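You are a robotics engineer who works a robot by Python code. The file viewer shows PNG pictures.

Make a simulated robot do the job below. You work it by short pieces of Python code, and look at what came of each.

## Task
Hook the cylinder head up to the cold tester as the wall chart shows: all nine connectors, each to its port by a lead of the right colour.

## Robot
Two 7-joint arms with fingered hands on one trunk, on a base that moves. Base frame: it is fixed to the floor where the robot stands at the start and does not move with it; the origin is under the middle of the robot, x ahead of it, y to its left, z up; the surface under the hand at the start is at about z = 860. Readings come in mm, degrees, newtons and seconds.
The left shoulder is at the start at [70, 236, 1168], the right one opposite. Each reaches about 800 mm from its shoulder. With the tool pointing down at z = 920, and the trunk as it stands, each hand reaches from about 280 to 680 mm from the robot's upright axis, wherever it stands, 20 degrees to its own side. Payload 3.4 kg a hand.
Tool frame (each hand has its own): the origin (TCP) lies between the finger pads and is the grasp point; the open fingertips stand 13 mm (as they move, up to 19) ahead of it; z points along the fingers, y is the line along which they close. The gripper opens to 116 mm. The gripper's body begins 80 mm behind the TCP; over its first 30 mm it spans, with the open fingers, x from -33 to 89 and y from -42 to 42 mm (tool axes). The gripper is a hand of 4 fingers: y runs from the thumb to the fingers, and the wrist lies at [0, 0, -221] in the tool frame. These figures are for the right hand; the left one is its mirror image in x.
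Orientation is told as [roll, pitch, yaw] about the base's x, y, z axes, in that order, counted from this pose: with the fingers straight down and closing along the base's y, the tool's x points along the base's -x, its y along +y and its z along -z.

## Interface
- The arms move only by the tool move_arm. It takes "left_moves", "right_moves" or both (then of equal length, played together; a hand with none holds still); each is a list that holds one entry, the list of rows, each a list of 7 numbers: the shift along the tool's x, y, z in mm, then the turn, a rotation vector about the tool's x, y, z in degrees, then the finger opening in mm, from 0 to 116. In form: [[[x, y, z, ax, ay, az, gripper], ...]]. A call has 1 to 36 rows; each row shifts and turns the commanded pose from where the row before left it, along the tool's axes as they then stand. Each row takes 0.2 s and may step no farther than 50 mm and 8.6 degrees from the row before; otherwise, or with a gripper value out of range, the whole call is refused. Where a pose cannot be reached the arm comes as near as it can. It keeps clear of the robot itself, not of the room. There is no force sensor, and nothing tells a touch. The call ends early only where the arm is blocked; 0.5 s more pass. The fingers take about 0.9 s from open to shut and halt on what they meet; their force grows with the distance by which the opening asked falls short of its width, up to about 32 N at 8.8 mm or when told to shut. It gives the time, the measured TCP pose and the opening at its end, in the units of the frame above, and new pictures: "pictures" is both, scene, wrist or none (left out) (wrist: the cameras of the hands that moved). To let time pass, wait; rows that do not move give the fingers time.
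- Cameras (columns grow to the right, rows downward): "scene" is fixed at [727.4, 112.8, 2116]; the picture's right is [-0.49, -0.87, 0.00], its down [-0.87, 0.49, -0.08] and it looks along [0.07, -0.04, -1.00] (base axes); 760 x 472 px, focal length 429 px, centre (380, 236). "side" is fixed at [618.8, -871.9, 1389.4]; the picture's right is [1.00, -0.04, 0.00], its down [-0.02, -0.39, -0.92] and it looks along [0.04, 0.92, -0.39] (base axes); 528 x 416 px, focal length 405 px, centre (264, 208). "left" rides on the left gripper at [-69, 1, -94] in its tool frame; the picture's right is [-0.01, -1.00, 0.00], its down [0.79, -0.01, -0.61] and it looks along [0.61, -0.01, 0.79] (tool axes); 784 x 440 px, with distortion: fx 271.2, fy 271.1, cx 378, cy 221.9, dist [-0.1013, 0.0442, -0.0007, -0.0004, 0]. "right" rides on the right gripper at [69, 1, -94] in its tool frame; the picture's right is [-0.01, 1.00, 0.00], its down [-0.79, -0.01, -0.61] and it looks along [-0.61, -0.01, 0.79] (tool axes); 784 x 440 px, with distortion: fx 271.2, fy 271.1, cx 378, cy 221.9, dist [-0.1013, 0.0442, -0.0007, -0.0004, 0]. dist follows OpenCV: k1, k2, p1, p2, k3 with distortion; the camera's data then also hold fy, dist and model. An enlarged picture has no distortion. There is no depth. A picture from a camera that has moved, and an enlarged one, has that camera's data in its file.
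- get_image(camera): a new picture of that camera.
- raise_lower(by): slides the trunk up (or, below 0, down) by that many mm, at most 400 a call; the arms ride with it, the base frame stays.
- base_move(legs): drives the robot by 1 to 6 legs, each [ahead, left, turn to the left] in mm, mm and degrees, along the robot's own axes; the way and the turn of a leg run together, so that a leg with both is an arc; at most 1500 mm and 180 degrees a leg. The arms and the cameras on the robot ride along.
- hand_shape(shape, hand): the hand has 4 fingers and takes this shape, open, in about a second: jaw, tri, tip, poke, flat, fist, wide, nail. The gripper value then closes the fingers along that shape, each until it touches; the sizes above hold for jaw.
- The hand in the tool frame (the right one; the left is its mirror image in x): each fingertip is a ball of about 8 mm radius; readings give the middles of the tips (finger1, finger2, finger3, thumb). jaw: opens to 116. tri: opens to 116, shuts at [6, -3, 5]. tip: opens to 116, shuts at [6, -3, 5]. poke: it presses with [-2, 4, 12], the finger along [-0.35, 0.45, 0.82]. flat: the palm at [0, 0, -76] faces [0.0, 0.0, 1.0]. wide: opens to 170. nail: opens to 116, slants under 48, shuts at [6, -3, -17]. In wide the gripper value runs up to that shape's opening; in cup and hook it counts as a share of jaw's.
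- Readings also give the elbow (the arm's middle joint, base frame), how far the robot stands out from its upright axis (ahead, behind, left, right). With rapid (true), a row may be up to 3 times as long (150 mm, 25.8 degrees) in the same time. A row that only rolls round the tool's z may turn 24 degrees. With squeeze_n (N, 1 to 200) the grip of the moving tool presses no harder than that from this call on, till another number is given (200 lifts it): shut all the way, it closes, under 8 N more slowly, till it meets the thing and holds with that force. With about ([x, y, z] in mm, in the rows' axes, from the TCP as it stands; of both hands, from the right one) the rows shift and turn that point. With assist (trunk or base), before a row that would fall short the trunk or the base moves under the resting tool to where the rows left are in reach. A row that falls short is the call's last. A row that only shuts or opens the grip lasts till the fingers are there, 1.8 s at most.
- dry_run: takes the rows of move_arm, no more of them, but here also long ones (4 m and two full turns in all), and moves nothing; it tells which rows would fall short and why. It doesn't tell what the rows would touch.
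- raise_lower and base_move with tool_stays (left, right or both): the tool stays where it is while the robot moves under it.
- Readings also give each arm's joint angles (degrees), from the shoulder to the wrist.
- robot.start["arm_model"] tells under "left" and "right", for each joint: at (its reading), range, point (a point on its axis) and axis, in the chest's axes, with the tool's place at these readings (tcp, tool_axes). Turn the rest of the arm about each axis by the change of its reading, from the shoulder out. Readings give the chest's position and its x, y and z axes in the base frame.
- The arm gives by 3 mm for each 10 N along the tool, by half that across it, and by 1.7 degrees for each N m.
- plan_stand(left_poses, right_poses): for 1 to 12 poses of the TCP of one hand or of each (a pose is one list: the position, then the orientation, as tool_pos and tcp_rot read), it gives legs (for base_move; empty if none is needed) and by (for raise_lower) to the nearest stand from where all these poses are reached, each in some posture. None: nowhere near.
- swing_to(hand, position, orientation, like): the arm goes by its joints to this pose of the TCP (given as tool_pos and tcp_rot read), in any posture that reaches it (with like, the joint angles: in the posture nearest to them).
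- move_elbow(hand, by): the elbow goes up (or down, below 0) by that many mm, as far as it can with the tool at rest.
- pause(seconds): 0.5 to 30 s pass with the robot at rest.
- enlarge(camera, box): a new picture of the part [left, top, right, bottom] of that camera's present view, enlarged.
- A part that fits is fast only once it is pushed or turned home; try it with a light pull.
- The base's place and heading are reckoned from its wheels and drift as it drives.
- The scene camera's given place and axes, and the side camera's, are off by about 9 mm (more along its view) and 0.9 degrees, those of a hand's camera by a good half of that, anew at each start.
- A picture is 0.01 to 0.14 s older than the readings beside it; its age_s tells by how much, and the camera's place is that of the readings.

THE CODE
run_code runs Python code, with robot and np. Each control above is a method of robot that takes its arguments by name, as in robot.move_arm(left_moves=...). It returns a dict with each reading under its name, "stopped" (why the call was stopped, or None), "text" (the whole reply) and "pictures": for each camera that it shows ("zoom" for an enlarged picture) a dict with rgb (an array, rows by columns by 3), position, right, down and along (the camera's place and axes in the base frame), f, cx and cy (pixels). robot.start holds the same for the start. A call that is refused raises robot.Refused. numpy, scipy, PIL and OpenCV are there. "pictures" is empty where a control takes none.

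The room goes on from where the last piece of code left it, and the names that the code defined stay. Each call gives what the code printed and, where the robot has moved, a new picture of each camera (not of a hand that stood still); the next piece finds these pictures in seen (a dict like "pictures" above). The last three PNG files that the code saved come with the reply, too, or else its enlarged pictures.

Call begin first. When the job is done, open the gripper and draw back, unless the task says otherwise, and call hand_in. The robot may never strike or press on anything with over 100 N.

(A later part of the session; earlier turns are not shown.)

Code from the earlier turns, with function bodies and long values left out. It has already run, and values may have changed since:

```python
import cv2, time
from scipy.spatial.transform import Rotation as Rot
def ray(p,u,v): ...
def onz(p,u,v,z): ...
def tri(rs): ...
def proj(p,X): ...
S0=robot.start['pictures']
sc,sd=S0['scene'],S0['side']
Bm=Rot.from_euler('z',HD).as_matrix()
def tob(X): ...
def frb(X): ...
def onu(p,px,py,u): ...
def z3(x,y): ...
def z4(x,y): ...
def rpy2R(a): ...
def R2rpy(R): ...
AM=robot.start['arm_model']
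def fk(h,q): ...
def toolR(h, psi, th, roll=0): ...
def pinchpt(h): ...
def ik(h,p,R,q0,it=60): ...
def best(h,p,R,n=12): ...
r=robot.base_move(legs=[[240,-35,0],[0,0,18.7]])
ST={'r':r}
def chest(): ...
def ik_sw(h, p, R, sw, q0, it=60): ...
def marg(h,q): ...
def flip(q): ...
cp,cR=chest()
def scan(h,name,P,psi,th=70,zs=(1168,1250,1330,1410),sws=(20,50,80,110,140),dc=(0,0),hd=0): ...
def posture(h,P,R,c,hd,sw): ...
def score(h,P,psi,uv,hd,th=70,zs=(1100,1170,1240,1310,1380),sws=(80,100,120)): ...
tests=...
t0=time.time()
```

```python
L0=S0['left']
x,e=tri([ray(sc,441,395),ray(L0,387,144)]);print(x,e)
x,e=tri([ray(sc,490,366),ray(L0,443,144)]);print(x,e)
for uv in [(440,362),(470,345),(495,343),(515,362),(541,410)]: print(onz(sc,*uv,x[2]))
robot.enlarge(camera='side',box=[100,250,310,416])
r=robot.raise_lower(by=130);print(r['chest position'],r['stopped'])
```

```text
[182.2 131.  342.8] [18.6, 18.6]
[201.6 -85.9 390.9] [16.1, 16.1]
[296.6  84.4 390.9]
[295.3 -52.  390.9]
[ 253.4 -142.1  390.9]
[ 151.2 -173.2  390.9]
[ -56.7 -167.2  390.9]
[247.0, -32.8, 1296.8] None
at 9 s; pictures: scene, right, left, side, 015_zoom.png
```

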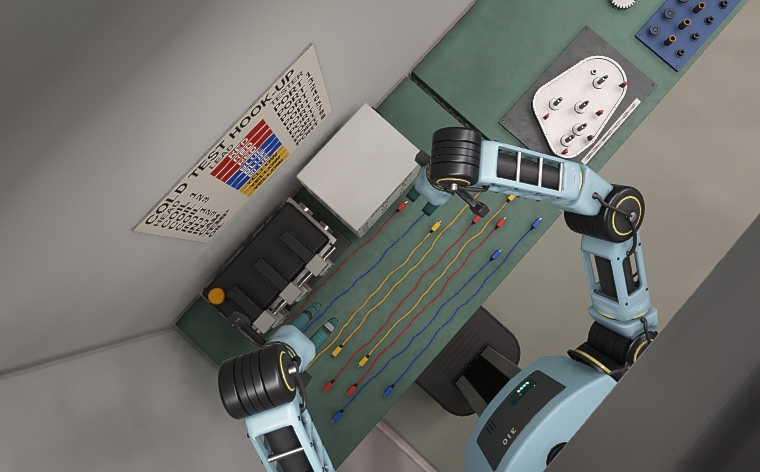

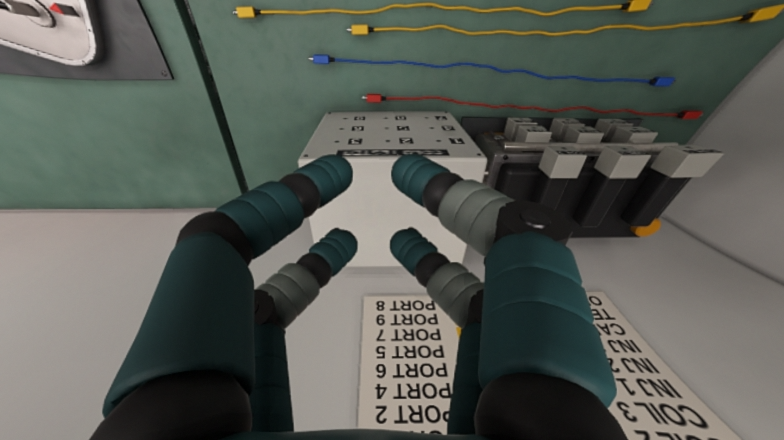

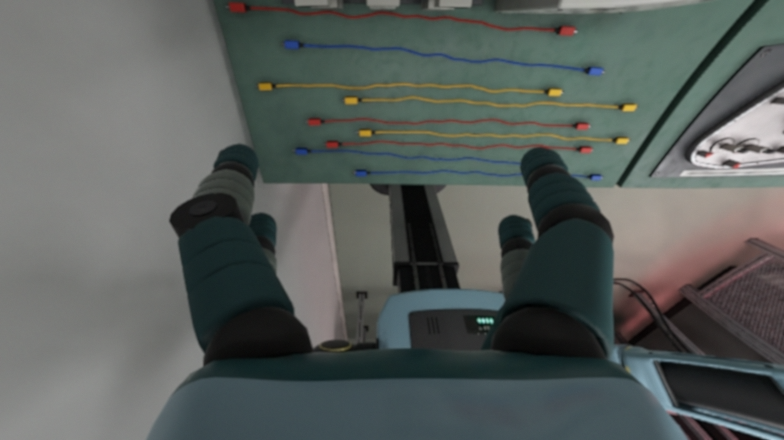

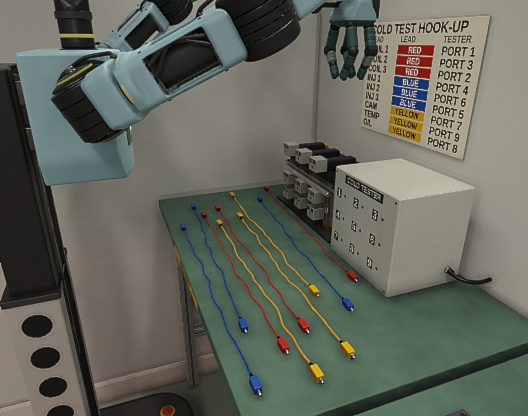

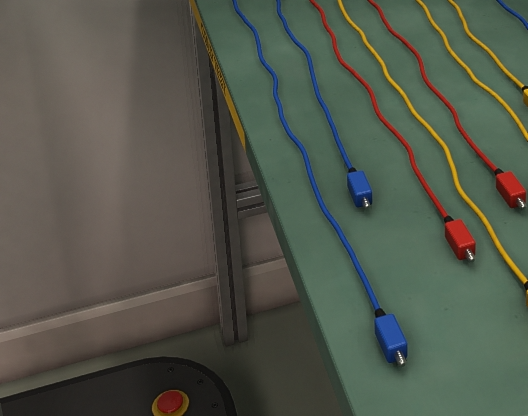

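```python
r=robot.base_move(legs=[[25,-200,0]]);ST['r']=r;print(r['text'])
def pose(h,r=None):
    r=r or ST['r'];return tob(r[h+'_tool_pos']),Bm.T@rpy2R(r[h+'_tcp_rot'])
CMD={};GR={'left':116,'right':15}
def sync(h): CMD[h]=pose(h)
def mkrows(h,wps,step=40,ang=7.5,start=None):
    p,R=start or CMD[h];rows=[]
    for (p1,R1,g) in wps:
        rv=Rot.from_matrix(R.T@R1).as_rotvec()
        n=max(1,int(np.ceil(max(np.linalg.norm(p1-p)/step,np.degrees(np.linalg.norm(rv))/ang)-1e-9)))
        dp=(p1-p)/n;dR=Rot.from_rotvec(rv/n).as_matrix()
        for i in range(n):
            rows.append([float(a) for a in [*(R.T@dp),*np.degrees(rv/n),g]]);p=p+dp;R=R@dR
    return rows,(p,R)
def report(h):
    p,R=pose(h);pc,Rc=CMD[h];r=ST['r']
    print(h,'pinch',p+R@pinchpt(h),'err',p-pc,'rot',np.degrees(Rot.from_matrix(R@Rc.T).as_rotvec()),'w',r[h+'_gripper_width'],'q',np.round(r[h+'_joint angles']),'elb',tob(r[h+'_elbow']).round(),'zc',r['chest position'][2],r['stopped'] or '')
def go(h,wps,step=40,ang=7.5,quiet=False,**kw):
    wps=[(np.array(p,float),R,GR[h] if g is None else g) for p,R,g in wps]
    rows,end=mkrows(h,wps,step,ang)
    for i in range(0,len(rows),36):
        r=robot.move_arm(**{h+'_moves':[rows[i:i+36]]},**kw);ST['r']=r
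        if r['stopped']: break
    GR[h]=wps[-1][2];CMD[h]=end
    if not quiet or r['stopped']: report(h)
    if r['stopped']:
        sync(h);raise RuntimeError(r['stopped'])
    return r
def PP(h,P,psi,th=70,g=None,roll=0):
    R=toolR(h,psi,th,roll);return (np.array(P,float)-R@pinchpt(h),R,g)
def dry(h,wps):
    rows,_=mkrows(h,[(np.array(p,float),R,GR[h] if g is None else g) for p,R,g in wps])
    print(robot.dry_run(**{h+'_moves':[rows[:36]]})['text'],len(rows))
sync('left');sync('right');report('left');report('right');print(chest())
```

```text
time: 11.9
left_tool_pos: [770.7, 100.6, 1403.4]
left_tcp_rot: [-0.1, 0.1, 18.8]
left_gripper_width: 116.0
left_shape: jaw
left_fingertips: [[-19.2, 65.6, 5.4], [18.9, 65.8, 4.4], [18.4, -66.1, 5.6], [-18.5, -66.6, 5.1]]
left_joint angles: [134.4, 11.6, -111.8, 40.8, -52.5, 115.5, -60.7]
left_elbow: [500.8, 120.4, 1477.8]
right_tool_pos: [895.1, -238.1, 1330.7]
right_tcp_rot: [0.1, 0.1, 18.9]
right_gripper_width: 13.9
right_shape: tip
right_fingertips: [[18.9, 14.9, 5.3], [-19.4, 15.1, 4.4], [-19.6, -15.5, 5.2], [18.8, -15.0, 5.0]]
right_joint angles: [117.9, 29.5, -87.3, 62.4, -75.0, 115.4, 126.9]
right_elbow: [716.4, -448.7, 1416.9]
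trunk travel left (down, up): [-803.0, 137.0]
robot x, y, heading: [326.5, -213.9, 19.0]
stands out: [616.0, 263.0, 339.0, 410.0]
chest position: [331.6, -212.5, 1295.8]
chest axes: [[0.9468, 0.3219, -0.0031], [-0.3219, 0.9468, -0.0005], [0.0028, 0.0015, 1.0]]
left pinch [ 743.  -153.1 1398.4] err [0. 0. 0.] rot [0. 0. 0.] w 116.0 q [ 134.   12. -112.   41.  -52.  116.  -61.] elb [ 513.  -47. 1478.] zc 1295.8 
right pinch [ 789.6 -513.8 1325.7] err [0. 0. 0.] rot [0. 0. 0.] w 13.9 q [118.  30. -87.  62. -75. 115. 127.] elb [ 534. -656. 1417.] zc 1295.8 
(array([ 245.4, -308. , 1295.8]), array([[ 1.,  0.,  0.],
       [-0.,  1.,  0.],
       [-0., -0.,  1.]]))
at 12 s; pictures: scene, right, left, side
```

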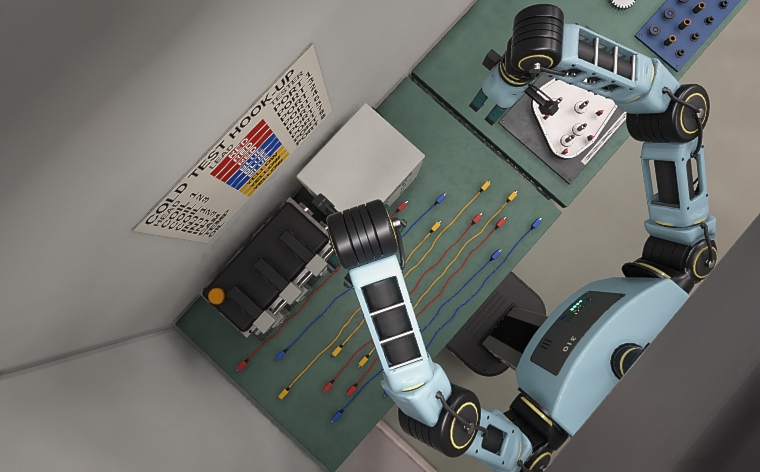

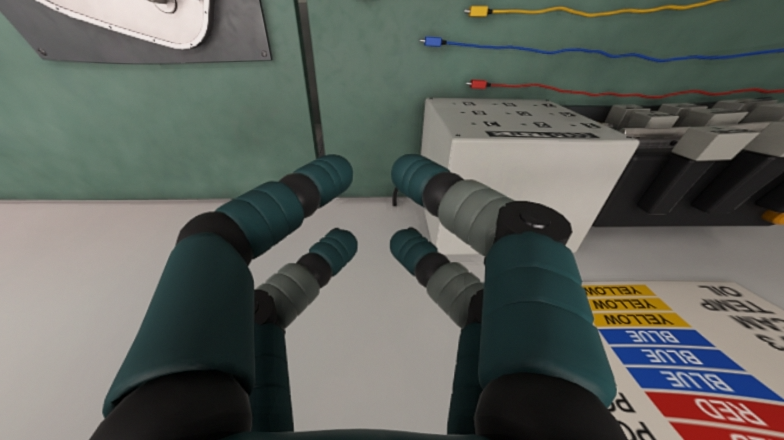

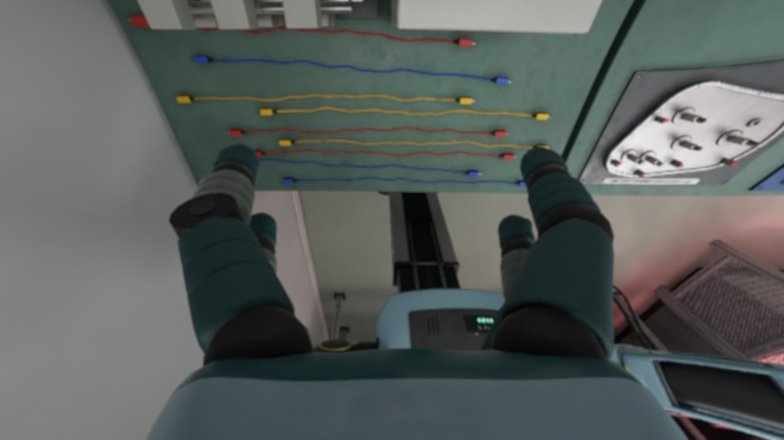

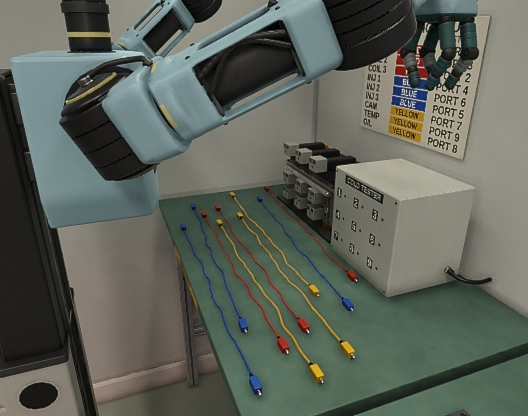

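```python
cp,cR=chest()
p,R,_=PP('left',(760,40,1230),0,70)
q,E=posture('left',(760,40,1230),R,cp,0,110);print(q,E)
def swing(h,p,R,like):
    r=robot.swing_to(hand=h,position=[float(a) for a in frb(p)],orientation=[float(a) for a in R2rpy(Bm@R)],like=[float(a) for a in like]);ST['r']=r;CMD[h]=(p,R);report(h);return r
swing('left',p,R,q)
go('left',[PP('left',(720,65,1050),0,70,116)])
```

```text
[-155.3   66.8  154.   136.6   29.7  -33.4  176.1] [ 294.4  184.9 1394. ]
left pinch [ 760.1   41.6 1229.4] err [ 0.1  1.6 -0.6] rot [ 0.1 -0.  -0. ] w 116.0 q [-55.  79.  63. 137.  40. -48. 144.] elb [ 296.  200. 1272.] zc 1298.9 
left pinch [ 719.3   63.7 1050.9] err [-0.7 -1.4  0.9] rot [ 0.1 -0.  -0.2] w 116.0 q [-45.  53.  24. 133.   8. -28. 140.] elb [ 221.  152. 1166.] zc 1296.2
at 19 s; pictures: scene, left, side
```

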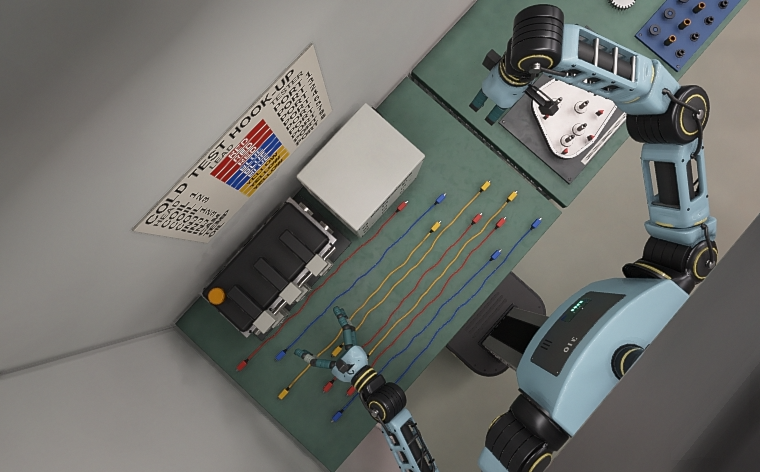

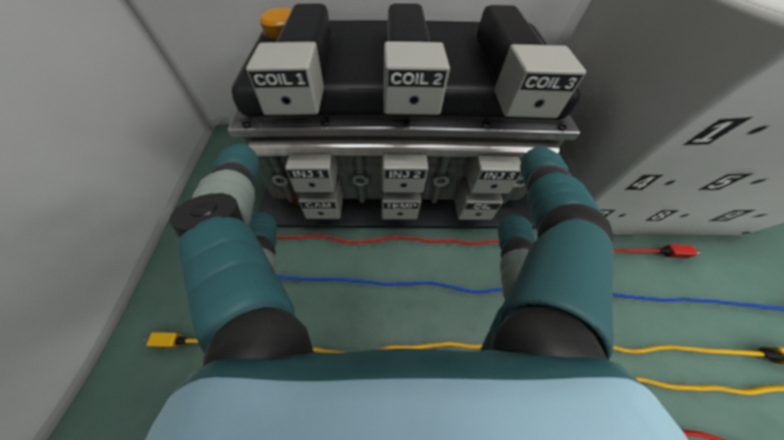

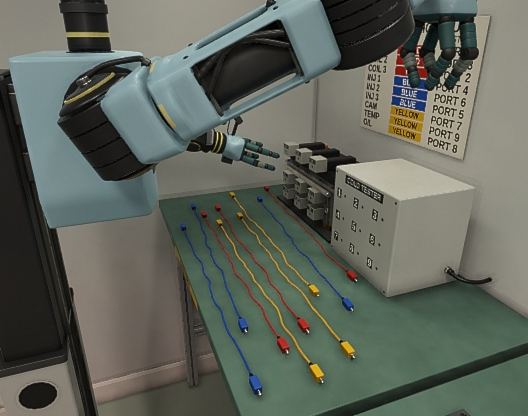

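```python
z=robot.enlarge(camera='left',box=[230,20,600,230]);p=z['pictures']['zoom'];print({a:b for a,b in p.items() if a!='rgb'},p['rgb'].shape)
print({a:b for a,b in seen['left'].items() if a!='rgb'})
print(z.keys())
z=robot.enlarge(camera='left',box=[350,35,481,125]);p=z['pictures']['zoom'];print({a:b for a,b in p.items() if a!='rgb'},p['rgb'].shape)
z=robot.enlarge(camera='side',box=[205,120,337,224])
```

```text
{'position': array([ 601.4,  274.3, 1166.3]), 'right': array([ 0.3, -0.9,  0. ]), 'down': array([-0.8, -0.3, -0.5]), 'along': array([ 0.5,  0.2, -0.8]), 'f': 540.9, 'cx': 313.4, 'cy': 425.9, 'age_s': 0.03} (443, 784, 3)
{'position': array([ 601.4,  274.3, 1166.3]), 'right': array([ 0.3, -0.9,  0. ]), 'down': array([-0.8, -0.3, -0.5]), 'along': array([ 0.5,  0.2, -0.8]), 'f': 271.2, 'cx': 378.0, 'cy': 221.9, 'fy': 271.1, 'dist': array([-0.1,  0. , -0. , -0. ,  0. ]), 'model': 'radial', 'age_s': 0.03}
dict_keys(['stopped', 'text', '1.99 times; it has an f, cx and cy of its own', 'pictures'])
{'position': array([ 601.4,  274.3, 1166.3]), 'right': array([ 0.3, -0.9,  0. ]), 'down': array([-0.8, -0.3, -0.5]), 'along': array([ 0.5,  0.2, -0.8]), 'f': 1227.3, 'cx': 212.8, 'cy': 887.8, 'age_s': 0.03} (443, 784, 3)
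at 19 s; pictures: 023_zoom.png, 024_zoom.png, 025_zoom.png
```

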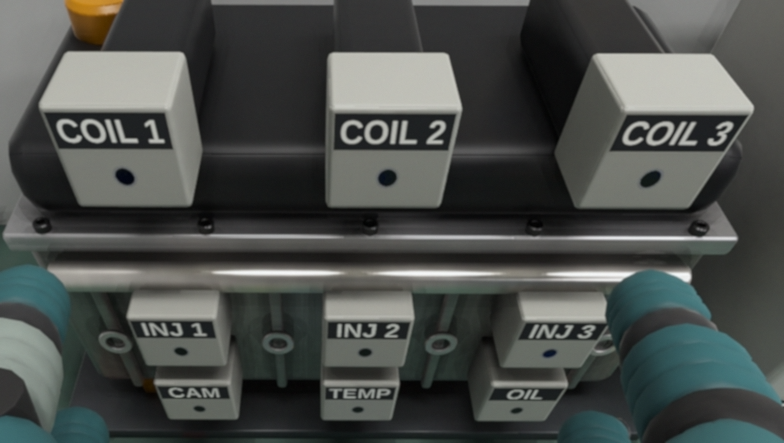

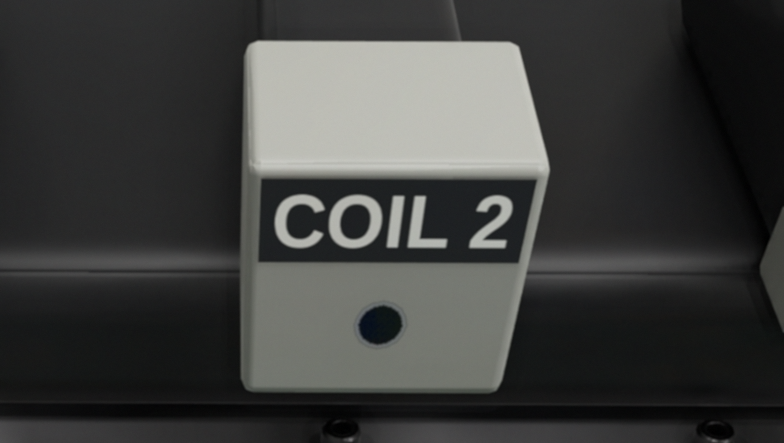

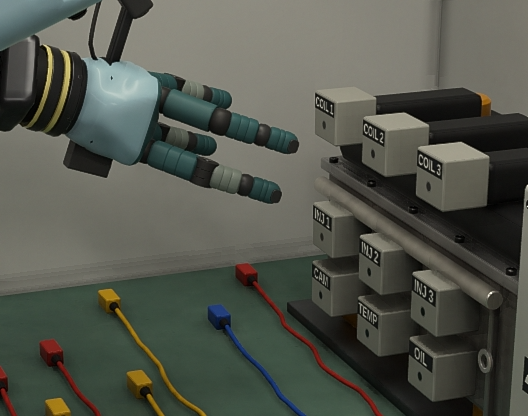

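```python
CAL={'left':np.zeros(6),'right':np.zeros(6),'side':np.zeros(6),'scene':np.zeros(6)}
def camB(p,c):
    # picture dict -> corrected camera in bench frame
    Rc=np.c_[p['right'],p['down'],p['along']];U,_,Vt=np.linalg.svd(Rc);Rc=Bm.T@(U@Vt)
    o=tob(p['position'])+Rc@c[:3];Rc=Rc@Rot.from_rotvec(np.radians(c[3:6])).as_matrix()
    q={k:v for k,v in p.items()};q.update(position=o,right=Rc[:,0],down=Rc[:,1],along=Rc[:,2]);return q
def undist_box(p,X,half):
    c=proj(p,X);W,H=p['rgb'].shape[1],p['rgb'].shape[0];hy=half*H/W
    if not(8<c[0]<W-8 and 8<c[1]<H-8): return None
    l=min(max(c[0]-half,0),W-2*half);t=min(max(c[1]-hy,0),H-2*hy)
    return [int(l),int(t),int(l+2*half),int(t+2*hy)]
def shot(cam):
    r=robot.get_image(camera=cam);p=r['pictures'][cam];return p
def zoomat(cam,X,half=65,full=None):
    full=full or shot(cam)
    b=undist_box(camB(full,CAL[cam]),X,half)
    if b is None: return None
    return robot.enlarge(camera=cam,box=b)['pictures']['zoom']
def findhole(z,cam,X,win=6.0,dia=5.7):
    c=camB(z,CAL[cam]);pc=proj(c,X);s=c['f']/((np.array(X)-c['position'])@c['along'])
    g=cv2.GaussianBlur(z['rgb'].astype(np.float32).max(2),(0,0),1.0)
    w=int((win+dia)*s);x0,y0=max(int(pc[0])-w,0),max(int(pc[1])-w,0);sub=g[y0:int(pc[1])+w,x0:int(pc[0])+w]
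    if sub.size==0: return None
    th=(np.percentile(sub,75)+sub.min())/2
    n,lab,st,cen=cv2.connectedComponentsWithStats((sub<th).astype(np.uint8))
    a=np.array([proj(c,np.array(X)+dia/2*np.array([0,np.cos(t),np.sin(t)])) for t in np.linspace(0,6.283,24)],np.float32);A=cv2.contourArea(a)
    bst=None
    for i in range(1,n):
        x,y,ww,hh,ar=st[i]
        if x==0 or y==0 or x+ww==sub.shape[1] or y+hh==sub.shape[0] or not(0.6*A<ar<1.5*A): continue
        cnt=cv2.findContours((lab==i).astype(np.uint8),0,1)[0][0]
        if cv2.contourArea(cnt)<0.88*cv2.contourArea(cv2.convexHull(cnt)): continue
        d=np.linalg.norm(cen[i]+[x0,y0]-pc)
        if d<win*s and (bst is None or d<bst[0]): bst=(d,cen[i]+[x0,y0]+0.5,ar/A)
    return None if bst is None else bst[1]
def onplane(c,px,ax,val):
    o,d=ray(c,*px);return o+d*(val-o[ax])/d[ax]
full=shot('left');zz=robot.enlarge(camera='left',box=[230,20,600,230])['pictures']['zoom']
H={}
for n,px in dict(C1=(125,177),C2=(387,177),C3=(651,178),I1=(181,351),I2=(365,352),I3=(550,353),CAM=(199,408),TEMP=(358,409),OIL=(516,411)).items():
    H[n]=onplane(camB(zz,CAL['left']),px,0,833);print(n,H[n])
OBS=[]
def observe(h,names,win=6):
    full=shot(h);got=[]
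    for n in names:
        z=zoomat(h,H[n],65,full)
        if z is None: continue
        px=findhole(z,h,H[n],win)
        if px is not None:
            OBS.append((h,n,{k:v for k,v in z.items() if k!='rgb'},px,len(VIEWS)));got.append(n)
    VIEWS.append(ST['r']);print(got)
VIEWS=[]
HN=list(H)
observe('left',HN)
go('left',[PP('left',(730,65,1000),0,72,116)]);observe('left',HN)
```

```text
C1 [ 833.   131.2 1053.7]
C2 [ 833.    39.6 1054.2]
C3 [ 833.   -52.8 1054.3]
I1 [833.  130.3 960.9]
I2 [833.   39.3 960.7]
I3 [833.  -52.5 960.5]
CAM [833.  130.  911.3]
TEMP [833.   39.1 910.8]
OIL [833.  -52.  909.3]
['C1', 'C2', 'C3', 'I1', 'I2', 'I3', 'CAM', 'TEMP', 'OIL']
left pinch [729.7  64.3 999.3] err [-0.3 -0.7 -0.7] rot [ 0. -0. -0.] w 116.0 q [-36.  45.  13. 124.  -1. -21. 137.] elb [ 222.  126. 1129.] zc 1296.2 
['C1', 'C2', 'C3', 'I1', 'I2', 'CAM', 'TEMP', 'OIL']
at 20 s; pictures: scene, left, side, 046_zoom.png, 047_zoom.png, 048_zoom.png
```

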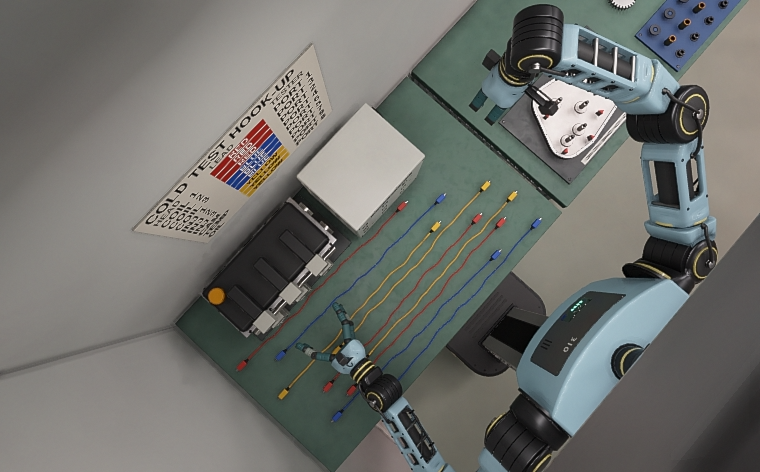

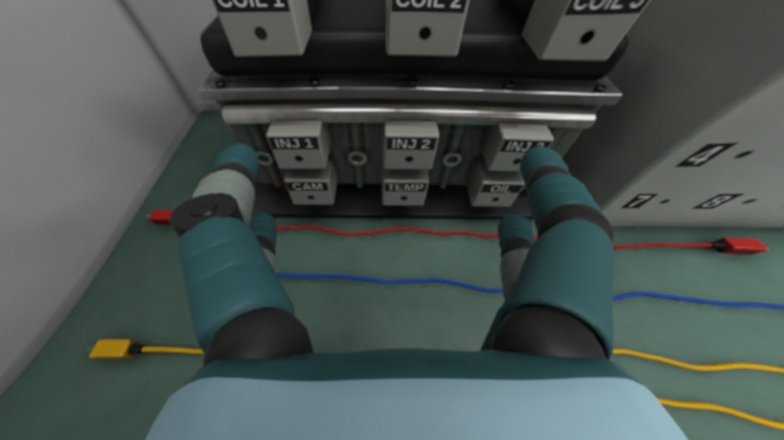

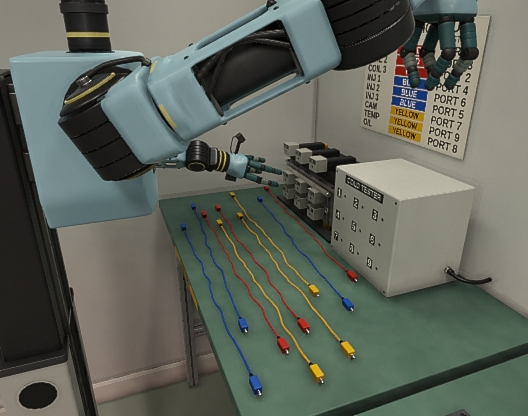

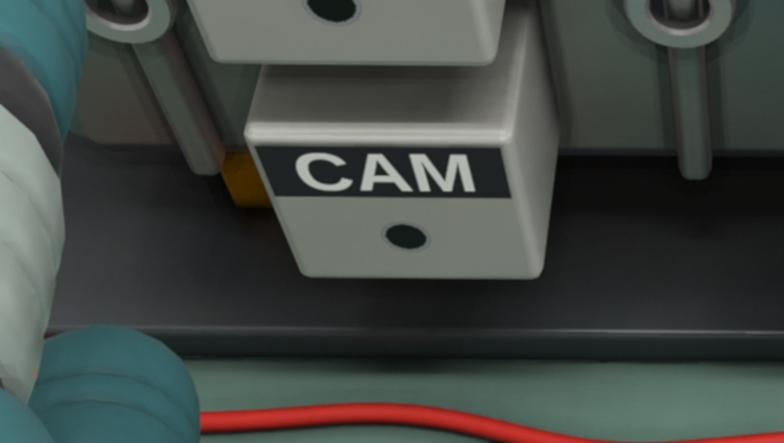

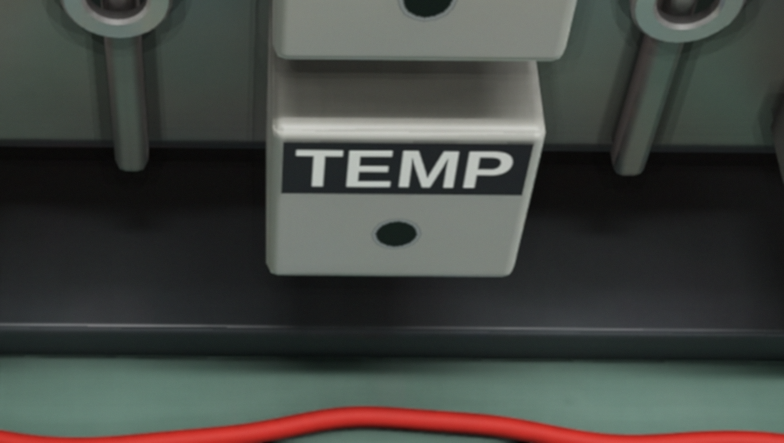

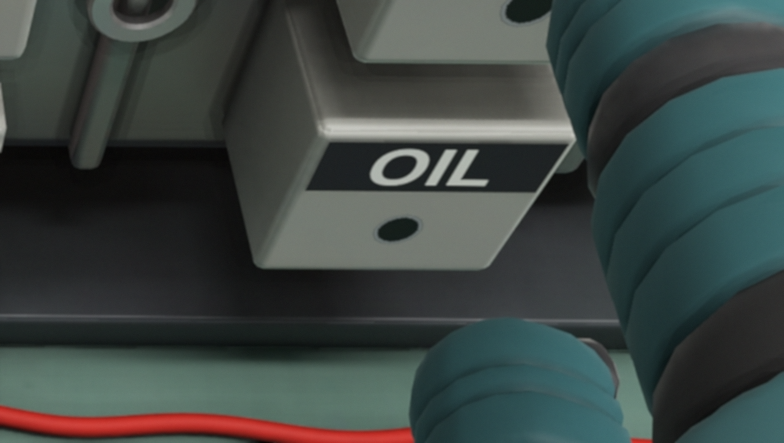

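```python
from scipy.optimize import least_squares
def bundle(h,names,views=None,fixcal=False,prior=1.0):
    obs=[o for o in OBS if o[0]==h and o[1] in names and (views is None or o[4] in views)]
    names=[n for n in names if sum(o[1]==n for o in obs)>=2];obs=[o for o in obs if o[1] in names]
    vs=sorted({o[4] for o in obs});c0=CAL[h].copy()
    def res(x):
        c=c0 if fixcal else x[:6];X=x[6:6+3*len(names)].reshape(-1,3);V=x[6+3*len(names):].reshape(-1,6);out=[]
        for o in obs:
            cm=camB(o[2],c+V[vs.index(o[4])]);P=X[names.index(o[1])]
            out+=list((proj(cm,P)-o[3])/cm['f']*((P-cm['position'])@cm['along'])/0.1)
        return np.r_[out,x[:3]/5*prior,x[3:6]/0.6*prior,(V/[.3,.3,.3,.08,.08,.08]).ravel()]
    x0=np.r_[c0,np.ravel([H[n] for n in names]),np.zeros(6*len(vs))]
    s=least_squares(res,x0,loss='soft_l1',f_scale=2.0);x=s.x
    if not fixcal: CAL[h]=x[:6]
    cov=np.sqrt(np.diag(np.linalg.pinv(s.jac.T@s.jac)))
    for i,n in enumerate(names): H[n]=x[6+3*i:9+3*i];print(n,H[n].round(2),cov[6+3*i:9+3*i].round(1))
    with np.printoptions(precision=2):
        print('cal',CAL[h],cov[:6],'rms mm',0.1*np.sqrt(np.mean(s.fun[:2*len(obs)]**2)),'view rms',x[6+3*len(names):].reshape(-1,6).std(0))
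bundle('left',HN,fixcal=True)
cp,cR=chest()
go('left',[PP('left',(700,80,1080),0,45,116)])
qc=np.array(ST['r']['left_joint angles'])
P=(700,80,1080);p,R,_=PP('left',P,0,45)
for sw in [60,80,100]: print(posture('left',P,R,cp,0,sw))
q,E=posture('left',P,R,cp,0,100)
for t in np.linspace(0,1,9):
    pp,RR,pts,_=fk('left',qc+(q-qc)*t);print(pp+cp,pts[3]+cp)
```

```text
C1 [ 828.3  129.3 1056.2] [1.7 0.7 0.9]
C2 [ 827.4   39.7 1056.8] [1.6 0.4 0.9]
C3 [ 826.6  -49.4 1057.4] [1.7 1.2 0.9]
I1 [830.  129.1 963. ] [1.9 0.8 2. ]
I2 [828.6  39.3 964.4] [1.9 0.5 2. ]
CAM [830.5 128.8 912.7] [2.2 0.9 2.9]
TEMP [828.5  39.1 915.1] [2.2 0.5 2.8]
OIL [827.5 -49.5 916.4] [2.  1.4 2.7]
cal [0. 0. 0. 0. 0. 0.] [5.  5.  5.  0.6 0.6 0.6] rms mm 0.027379592512905084 view rms [0.32 0.38 0.16 0.03 0.02 0.02]
left pinch [ 699.5   79.2 1079.2] err [-0.6 -0.7 -0.8] rot [-0.1 -0.3 -0. ] w 116.0 q [-50.  70.  47. 132.  54. -55. 123.] elb [ 268.  191. 1232.] zc 1293.9 
(array([-23.9,  55.7,  29.2, 131.9,  50.1, -68.8, 111.8]), array([ 276.7,  162.4, 1155.8]))
(array([-49.9,  71.1,  46.3, 131.9,  54.3, -55. , 123.9]), array([ 271.1,  194. , 1236.5]))
(array([ 60.5, 103.7, -72.7, 131.9,  55.1, -40.8, 137.4]), array([ 282.1,  200.9, 1322.4]))
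[ 707.5   80.5 1099.7] [ 266.9  192.6 1233.5]
[ 723.8   32.5 1100.5] [ 295.3  195.8 1233.3]
[ 732.5   -2.4 1102.1] [ 318.7  198.1 1242.4]
[ 735.9  -21.1 1102.6] [ 334.4  199.9 1258.1]
[ 736.3  -22.9 1101.9] [ 341.   201.3 1277.3]
[ 734.4   -9.1 1100.9] [ 337.9  202.3 1296.5]
[ 729.9   16.3 1100.4] [ 325.8  202.8 1312.4]
[ 721.8   48.2 1099.7] [ 306.3  202.4 1321.8]
[ 709.9   80.  1097. ] [ 282.1  200.9 1322.4]
at 21 s; pictures: scene, left, side
```

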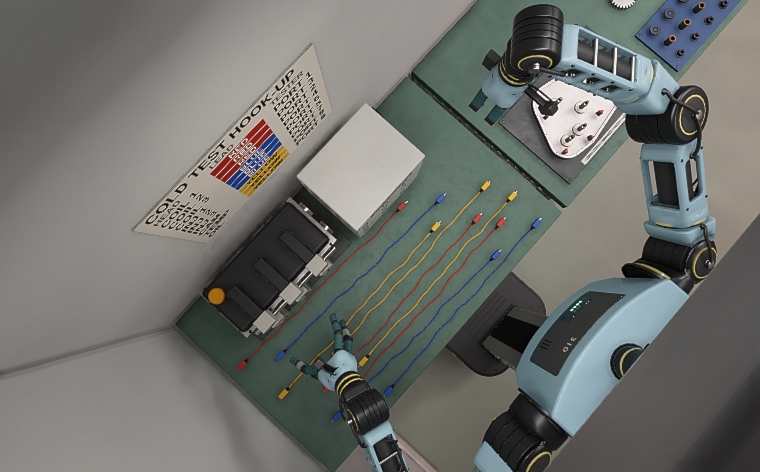

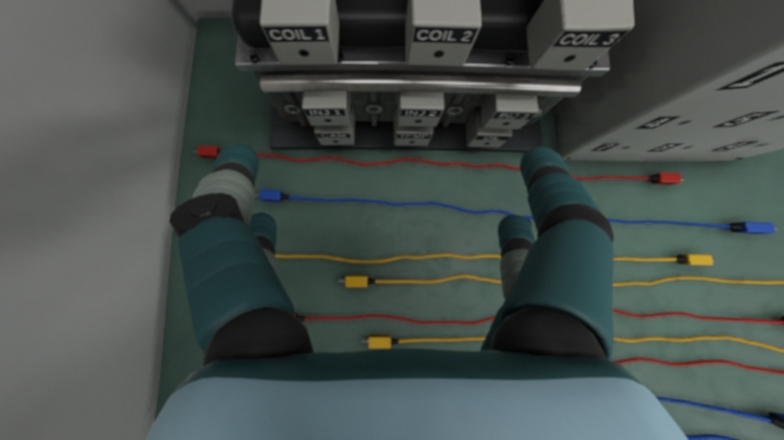

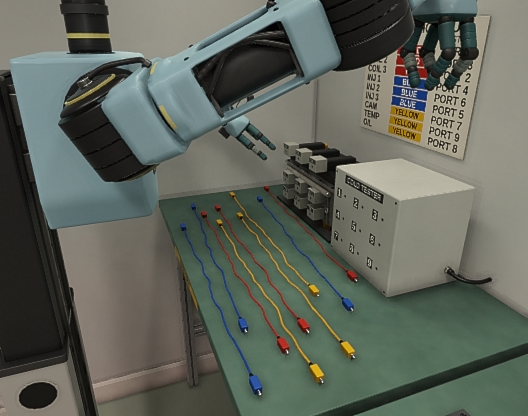

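```python
np.set_printoptions(precision=0)
def tab(h,name,P,psi,th=70,zs=(1230,1300,1370),sws=(20,50,80,110)):
    print(name)
    for zc in zs:
        s=''
        for sw in sws:
            o=posture(h,P,toolR(h,psi,th),np.array([cp[0],cp[1],zc]),0,sw)
            if o is None: s+=' far';break
            q,E=o;q=q.copy();q[6]%=360;s+=' | '+' '.join(f'{a:4.0f}' for a in q)
        print(' ',zc,s)
for name,P,psi in [('Y1',(697,300,856),90),('Y2',(667,110,856),90),('R3',(558,170,856),90),('mid',(730,150,920),45),('CAM',(805,129,914),0),('OIL',(805,-50,914),0),('C1',(805,129,1057),0),('C3',(805,-50,1057),0)]:
    tab('left',name,P,psi)
np.set_printoptions(precision=1)
```

```text
Y1
  1230  |   14   19    7   71  -53  -78  177 |   16   37  -18   71  -30  -89  190 |   31   52  -53   71   -4  -93  205 |   61   56 -101   71   22  -91  222
  1300  |   20   18    4   51  -58  -71  191 |   22   31  -24   51  -33  -80  200 |   33   41  -57   51   -7  -84  212 |   51   44  -96   51   19  -82  224
  1370  far
Y2
  1230  |    8   14  -18   89  -54 -107  184 |   20   33  -44   89  -25 -119  201 |   44   43  -80   89   10 -122  224 |   73   40 -120   89   42 -113  244
  1300  |   10   12  -20   73  -53 -100  196 |   20   27  -47   73  -24 -111  210 |   40   35  -81   73    8 -113  228 |   62   32 -117   73   38 -106  244
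  1370  |   17    7  -22   48  -52  -91  210 |   25   18  -51   48  -23  -98  219 |   37   23  -83   48    6 -100  231 |   51   21 -115   48   35  -96  242
R3
  1230  |  -18   15   -2  111  -57  -98  181 |  -13   40  -21  111  -33 -114  198 |   12   61  -56  111   -2 -122  223 |   67   62 -120  111   29 -116  250
  1300  |  -16   13   -5   96  -57  -92  192 |   -9   36  -27   96  -34 -107  207 |   14   53  -62   96   -4 -114  229 |   53   54 -113   96   26 -110  251
  1370  |  -10   12   -7   77  -59  -86  204 |   -3   30  -33   77  -34  -99  216 |   15   43  -67   77   -6 -105  233 |   42   43 -108   77   23 -102  251
mid
  1230  |  -12   15    6  116  -38  -57  146 |  -12   41   -8  116  -30  -70  169 |    5   66  -37  116  -18  -80  192 |   82   71 -124  116   -3  -85  216
  1300  |  -13   13    4  104  -47  -49  159 |  -11   38  -14  104  -38  -64  179 |    8   59  -46  104  -25  -76  199 |   61   65 -111  104   -9  -83  221
  1370  |  -10   12    2   88  -60  -42  175 |   -6   34  -21   88  -47  -58  190 |   11   51  -54   88  -32  -71  207 |   48   56 -104   88  -14  -79  226
CAM
  1230  |   -5   17   24  100   49  -38   57 |  -12   40   10  100   42  -22   88 |  -13   63   -8  100   -6  -14  160 |   50   82  -88  100  -45  -25  222
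  1300  |   -4   15   22   88   61  -29   40 |   -9   36    3   88   56  -12   70 |   -5   58  -21   88  -50  -10  200 |   35   72  -78   88  -62  -27  235
  1370  |   -0   15   20   71   85  -23   12 |   -3   33   -3   71  127   -8  355 |    4   50  -32   71 -104  -13  250 |   30   61  -78   71  -78  -29  250
OIL
  1230  |   -8   17   -6  114   -4  -35  111 |   -1   42  -24  114  -17  -40  150 |   29   62  -63  114  -22  -48  182 |   83   59 -126  114  -21  -57  210
  1300  |   -9   16   -8  102  -12  -23  118 |   -0   38  -30  102  -32  -32  163 |   26   55  -67  102  -35  -44  193 |   68   54 -119  102  -30  -57  217
  1370  |   -6   14  -10   86  -35  -11  140 |    3   33  -35   86  -54  -26  184 |   25   47  -70   86  -49  -41  206 |   55   46 -114   86  -39  -55  224
C1
  1230  |    4   24   27  115   41  -59   76 |   -9   48   20  115   44  -43   99 |  -29   73   24  115   35  -27  132 | -169   79  148  115   -5  -19  194
  1300  |   -2   20   26  109   43  -49   68 |  -12   44   16  110   42  -33   95 |  -21   69    7  110   18  -20  141 |  155   86  175  110  -27  -22  209
  1370  |   -4   17   24  101   48  -38   58 |  -12   40   10  101   42  -22   88 |  -13   64   -7  101   -5  -14  159 |   52   83  -89  101  -45  -25  222
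C3
  1230  |    4   19   -3  130    6  -63  106 |   10   47  -16  130    7  -60  135 |   41   71  -54  130    7  -57  165 |  122   66 -142  130    4  -54  197
  1300  |   -4   18   -4  124    2  -49  107 |    3   45  -19  124   -4  -50  141 |   33   67  -58  124   -8  -52  173 |  102   64 -134  124  -10  -56  204
  1370  |   -8   17   -6  114   -3  -36  110 |   -1   42  -24  114  -16  -40  149 |   29   62  -63  114  -22  -48  182 |   84   60 -126  114  -21  -57  210
at 21 s; pictures: none, as the robot has not moved
```

```python
observe('left',HN)
for P,psi,th,roll in [((735,40,1040),0,80,-25),((735,120,990),-20,70,0),((745,40,960),0,75,0),((735,-20,1000),15,68,-15)]:
    go('left',[PP('left',P,psi,th,116,roll)]);observe('left',HN)
bundle('left',HN)
P=(700,40,1020)
go('left',[PP('left',P,20,65,30)])
cp,cR=chest()
qc=np.array(ST['r']['left_joint angles']);p,R,_=PP('left',P,20,65)
q,E=posture('left',P,R,cp,0,105);print(q)
for t in np.linspace(0,1,9):
    pp,RR,pts,_=fk('left',qc+(q-qc)*t);print(pp+cp,pts[3]+cp)
```

```text
['C1', 'C2', 'C3', 'I1', 'I2', 'I3', 'CAM', 'TEMP', 'OIL']
left pinch [ 735.9   39.1 1039.1] err [ 1.  -0.9 -0.9] rot [-0.1  0.2 -0.2] w 116.0 q [-34.  34.  16. 125.  23. -13. 129.] elb [ 209.   84. 1098.] zc 1298.0 
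['C1', 'C2', 'C3', 'I2', 'I3', 'TEMP', 'OIL']
left pinch [735.9 119.5 989.2] err [ 0.9 -0.5 -0.8] rot [ 0.1 -0.1 -0.3] w 116.0 q [-58.  76.  26. 103.  21.  16. 136.] elb [ 278.  196. 1246.] zc 1296.5 
['C1', 'I1', 'I2', 'CAM', 'TEMP', 'OIL']
left pinch [744.4  38.9 959.2] err [-0.6 -1.2 -0.8] rot [0.1 0.1 0.1] w 116.0 q [-28.  27.   7. 116.   6. -15. 112.] elb [ 225.   54. 1066.] zc 1296.5 
['I1', 'I2', 'I3', 'CAM', 'TEMP', 'OIL']
left pinch [ 735.1  -21.3 1000.9] err [ 0.2 -1.3  0.9] rot [ 0.1  0.1 -0.1] w 116.0 q [-23.   3.   4. 130.  -6. -40. 117.] elb [ 235.  -61. 1034.] zc 1296.0 
['C3', 'I1', 'I2', 'I3', 'CAM', 'TEMP', 'OIL']
C1 [ 822.3  135.2 1056.7] [0.8 0.7 0.7]
C2 [ 822.3   44.8 1056.5] [0.8 0.7 0.7]
C3 [ 822.2  -45.4 1056.5] [0.8 0.9 0.7]
I1 [822.  135.4 963.2] [0.9 0.7 0.9]
I2 [821.9  45.  963.2] [0.9 0.7 0.9]
I3 [822.  -45.5 963. ] [0.9 1.  0.9]
CAM [821.9 135.4 912.5] [0.9 0.7 1.1]
TEMP [821.8  45.  912.5] [0.9 0.8 1.1]
OIL [821.7 -45.4 912.4] [1.  1.  1.2]
cal [-4.08  2.69 -5.93 -0.84 -0.47 -0.09] [0.82 0.98 1.   0.15 0.12 0.15] rms mm 0.031155918859328075 view rms [0.44 0.2  0.2  0.05 0.05 0.05]
left pinch [ 700.2   39.8 1019.1] err [ 0.2 -0.2 -0.9] rot [-0.   0.1 -0.1] w 52.2 q [-25.   7.   9. 138. -11. -52. 112.] elb [ 222.  -37. 1040.] zc 1295.9 
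[ 102.2   80.9 -142.5  137.1  -10.8  -72.9 -156.9]
[ 699.1   41.3 1040.2] [ 220.4  -37.  1038.6]
[ 757.9  -94.5 1122.4] [ 295.5   -2.7 1030.6]
[ 755.9 -207.6 1172.5] [ 364.5   31.  1047.4]
[ 730.7 -275.6 1173.8] [ 419.1   64.5 1084.3]
[ 714.1 -286.7 1139.2] [ 453.3   97.4 1134.5]
[ 716.4 -242.3 1095.8] [ 463.6  128.7 1189.1]
[ 726.6 -156.6 1064.7] [ 450.3  156.8 1238.6]
[ 725.8  -53.1 1049.8] [ 417.6  179.5 1273.4]
[ 703.3   41.2 1039.3] [ 373.8  194.8 1286.8]
at 29 s; pictures: scene, left, side, 096_zoom.png, 097_zoom.png, 098_zoom.png
```

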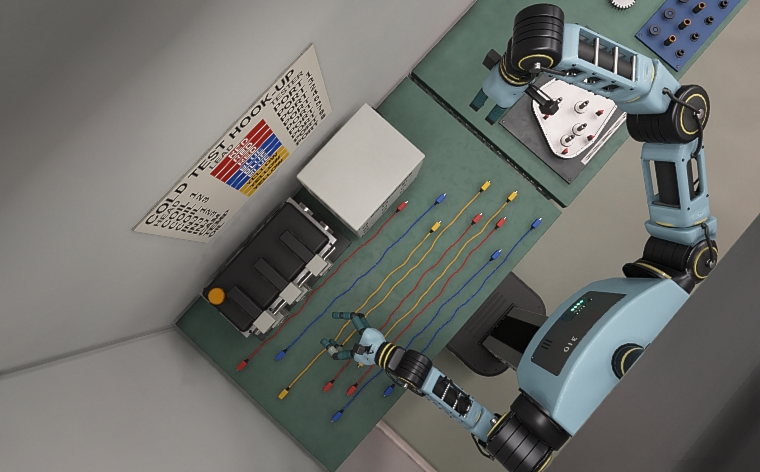

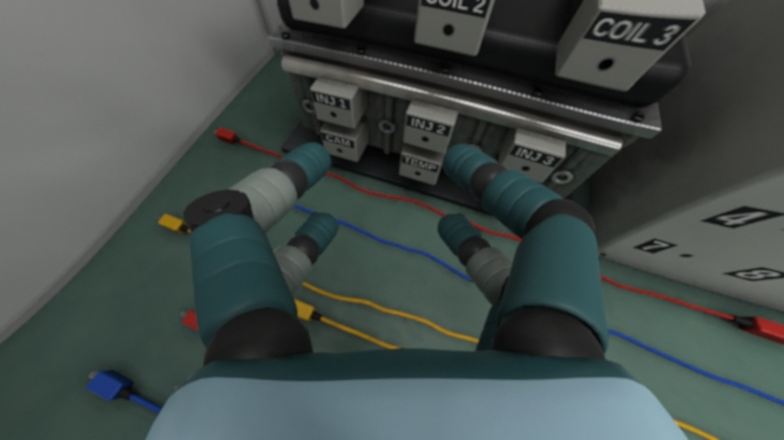

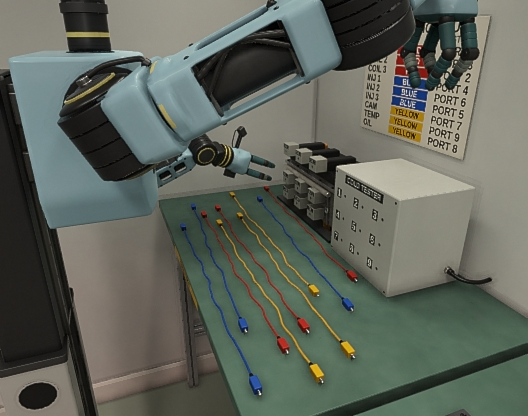

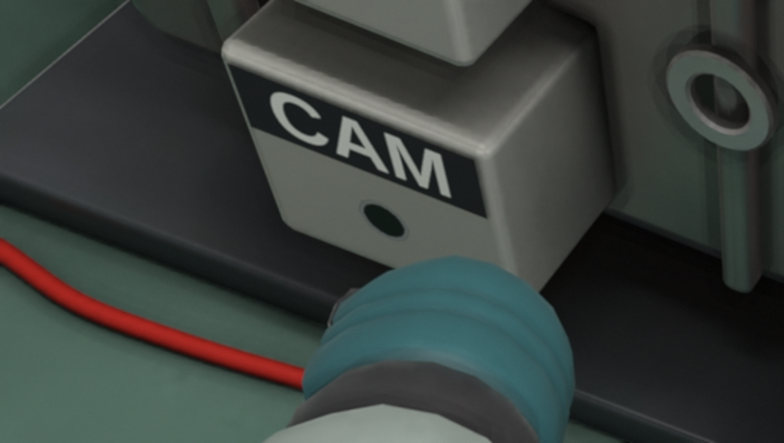

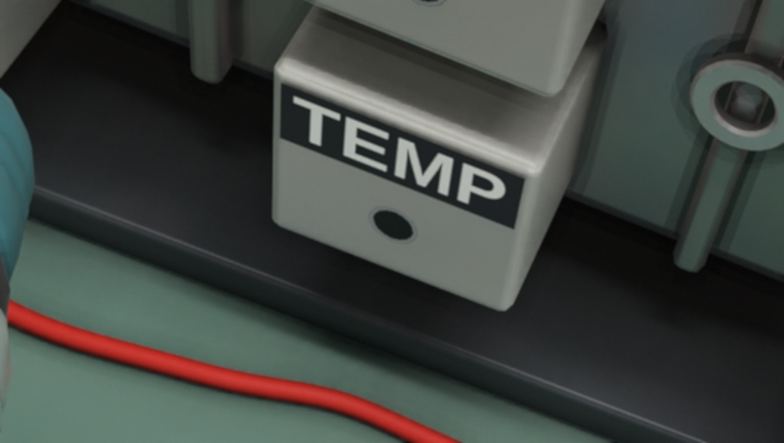

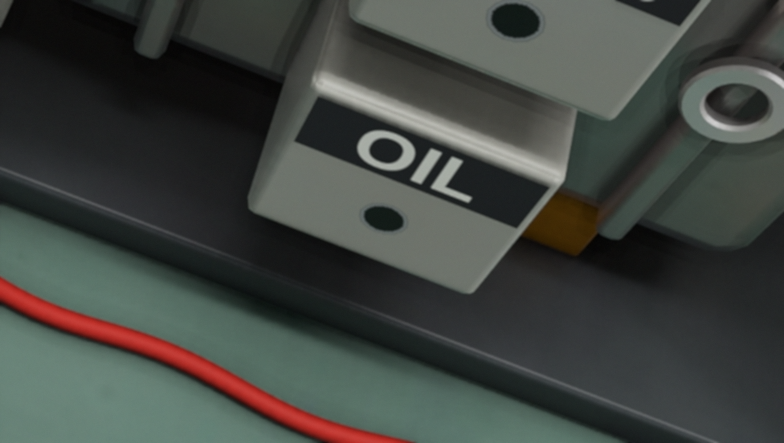

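```python
go('left',[PP('left',(700,60,1050),10,65,30)])
r=robot.move_elbow(hand='left',by=220);ST['r']=r;report('left');print(r['text'][:200])
cp,cR=chest();P=(700,60,1050)
qc=np.array(ST['r']['left_joint angles']);p,R,_=PP('left',P,25,65)
q,E=posture('left',P,R,cp,0,100);print(q)
for t in np.linspace(0,1,9):
    pp,RR,pts,_=fk('left',qc+(q-qc)*t);print(pp+cp,pts[3]+cp)
```

```text
left pinch [ 699.7   59.  1048.1] err [-0.2 -1.  -1.9] rot [-0.1  0.3 -0.2] w 30.0 q [-28.  20.  20. 140.  13. -52. 106.] elb [ 218.   31. 1058.] zc 1295.9 
left pinch [ 700.    59.1 1047.9] err [ 0.1 -0.9 -2.1] rot [-0.1  0.3 -0.2] w 30.0 q [-55.  68.  27. 140.  -5. -48. 168.] elb [ 252.  187. 1220.] zc 1296.4 
time: 32.3
left_tool_pos: [646.8, 283.3, 1067.2]
left_tcp_rot: [-0.2, -64.7, 28.8]
left_gripper_width: 30.0
left_shape: jaw
left_fingertips: [[-19.2, 22.6, 3.8], [18.6, 22.6, 4.9], [18.9, -23.2, 4.2],
[ 104.2   85.8 -137.4  139.6   -4.3  -75.4 -162.7]
[ 700.7   61.7 1070.6] [ 250.6  186.6 1223.6]
[ 713.1   13.3 1065.3] [ 282.   186.6 1206.7]
[ 720.4  -26.  1064.1] [ 313.8  186.8 1203. ]
[ 723.1  -49.1 1063.6] [ 341.2  187.7 1210.5]
[ 723.5  -53.1 1062.7] [ 360.8  189.3 1226. ]
[ 722.6  -38.7 1062.5] [ 370.9  191.6 1245.2]
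[ 719.8  -10.2 1064.1] [ 371.7  194.4 1263.8]
[ 713.6   25.7 1067. ] [ 365.   197.3 1278.2]
[ 703.2   61.5 1069.3] [ 353.8  199.7 1285.9]
at 32 s; pictures: scene, left, side
```

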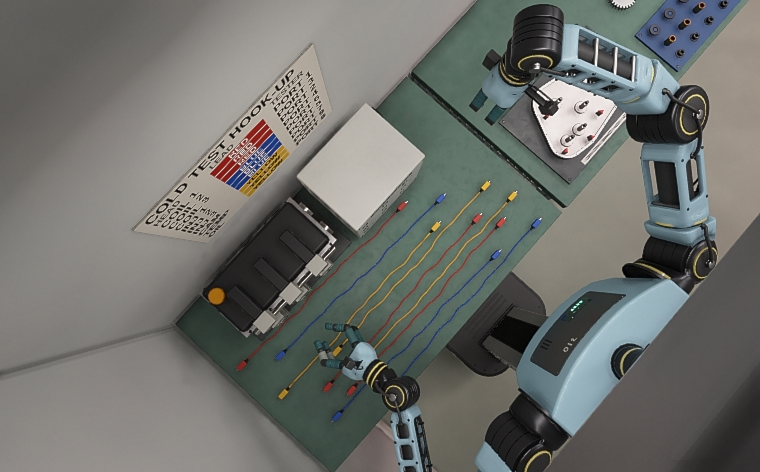

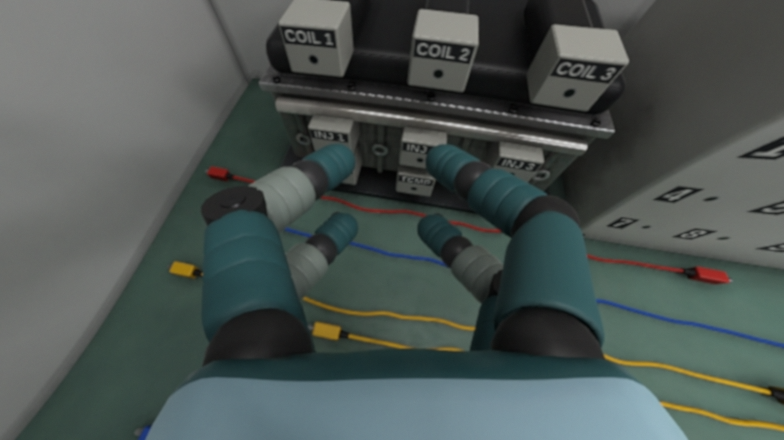

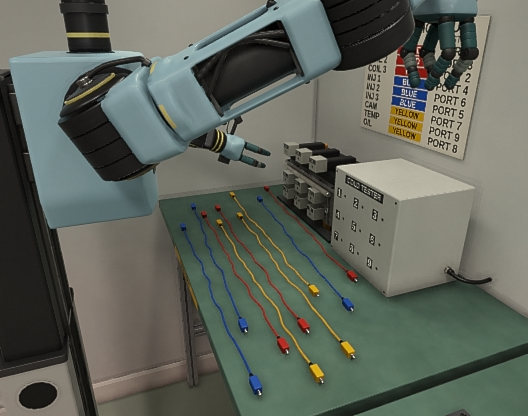

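```python
swing('left',p,R,q)
go('left',[PP('left',(690,120,980),55,68,60),PP('left',(680,180,930),90,70,60)])
```

```text
left pinch [ 700.4   60.9 1050. ] err [ 0.5  0.9 -0. ] rot [-0.1  0.2 -0.1] w 30.2 q [  81.   88. -114.  140.   -6.  -75. -164.] elb [ 348.  199. 1287.] zc 1300.1 
left pinch [680.  179.4 928.6] err [ 0.1 -0.6 -1.4] rot [-0.1  0.1  0.1] w 60.3 q [  62.   51. -102.   86.   25. -110. -130.] elb [ 479.  122. 1205.] zc 1302.1
at 40 s; pictures: scene, left, side
```

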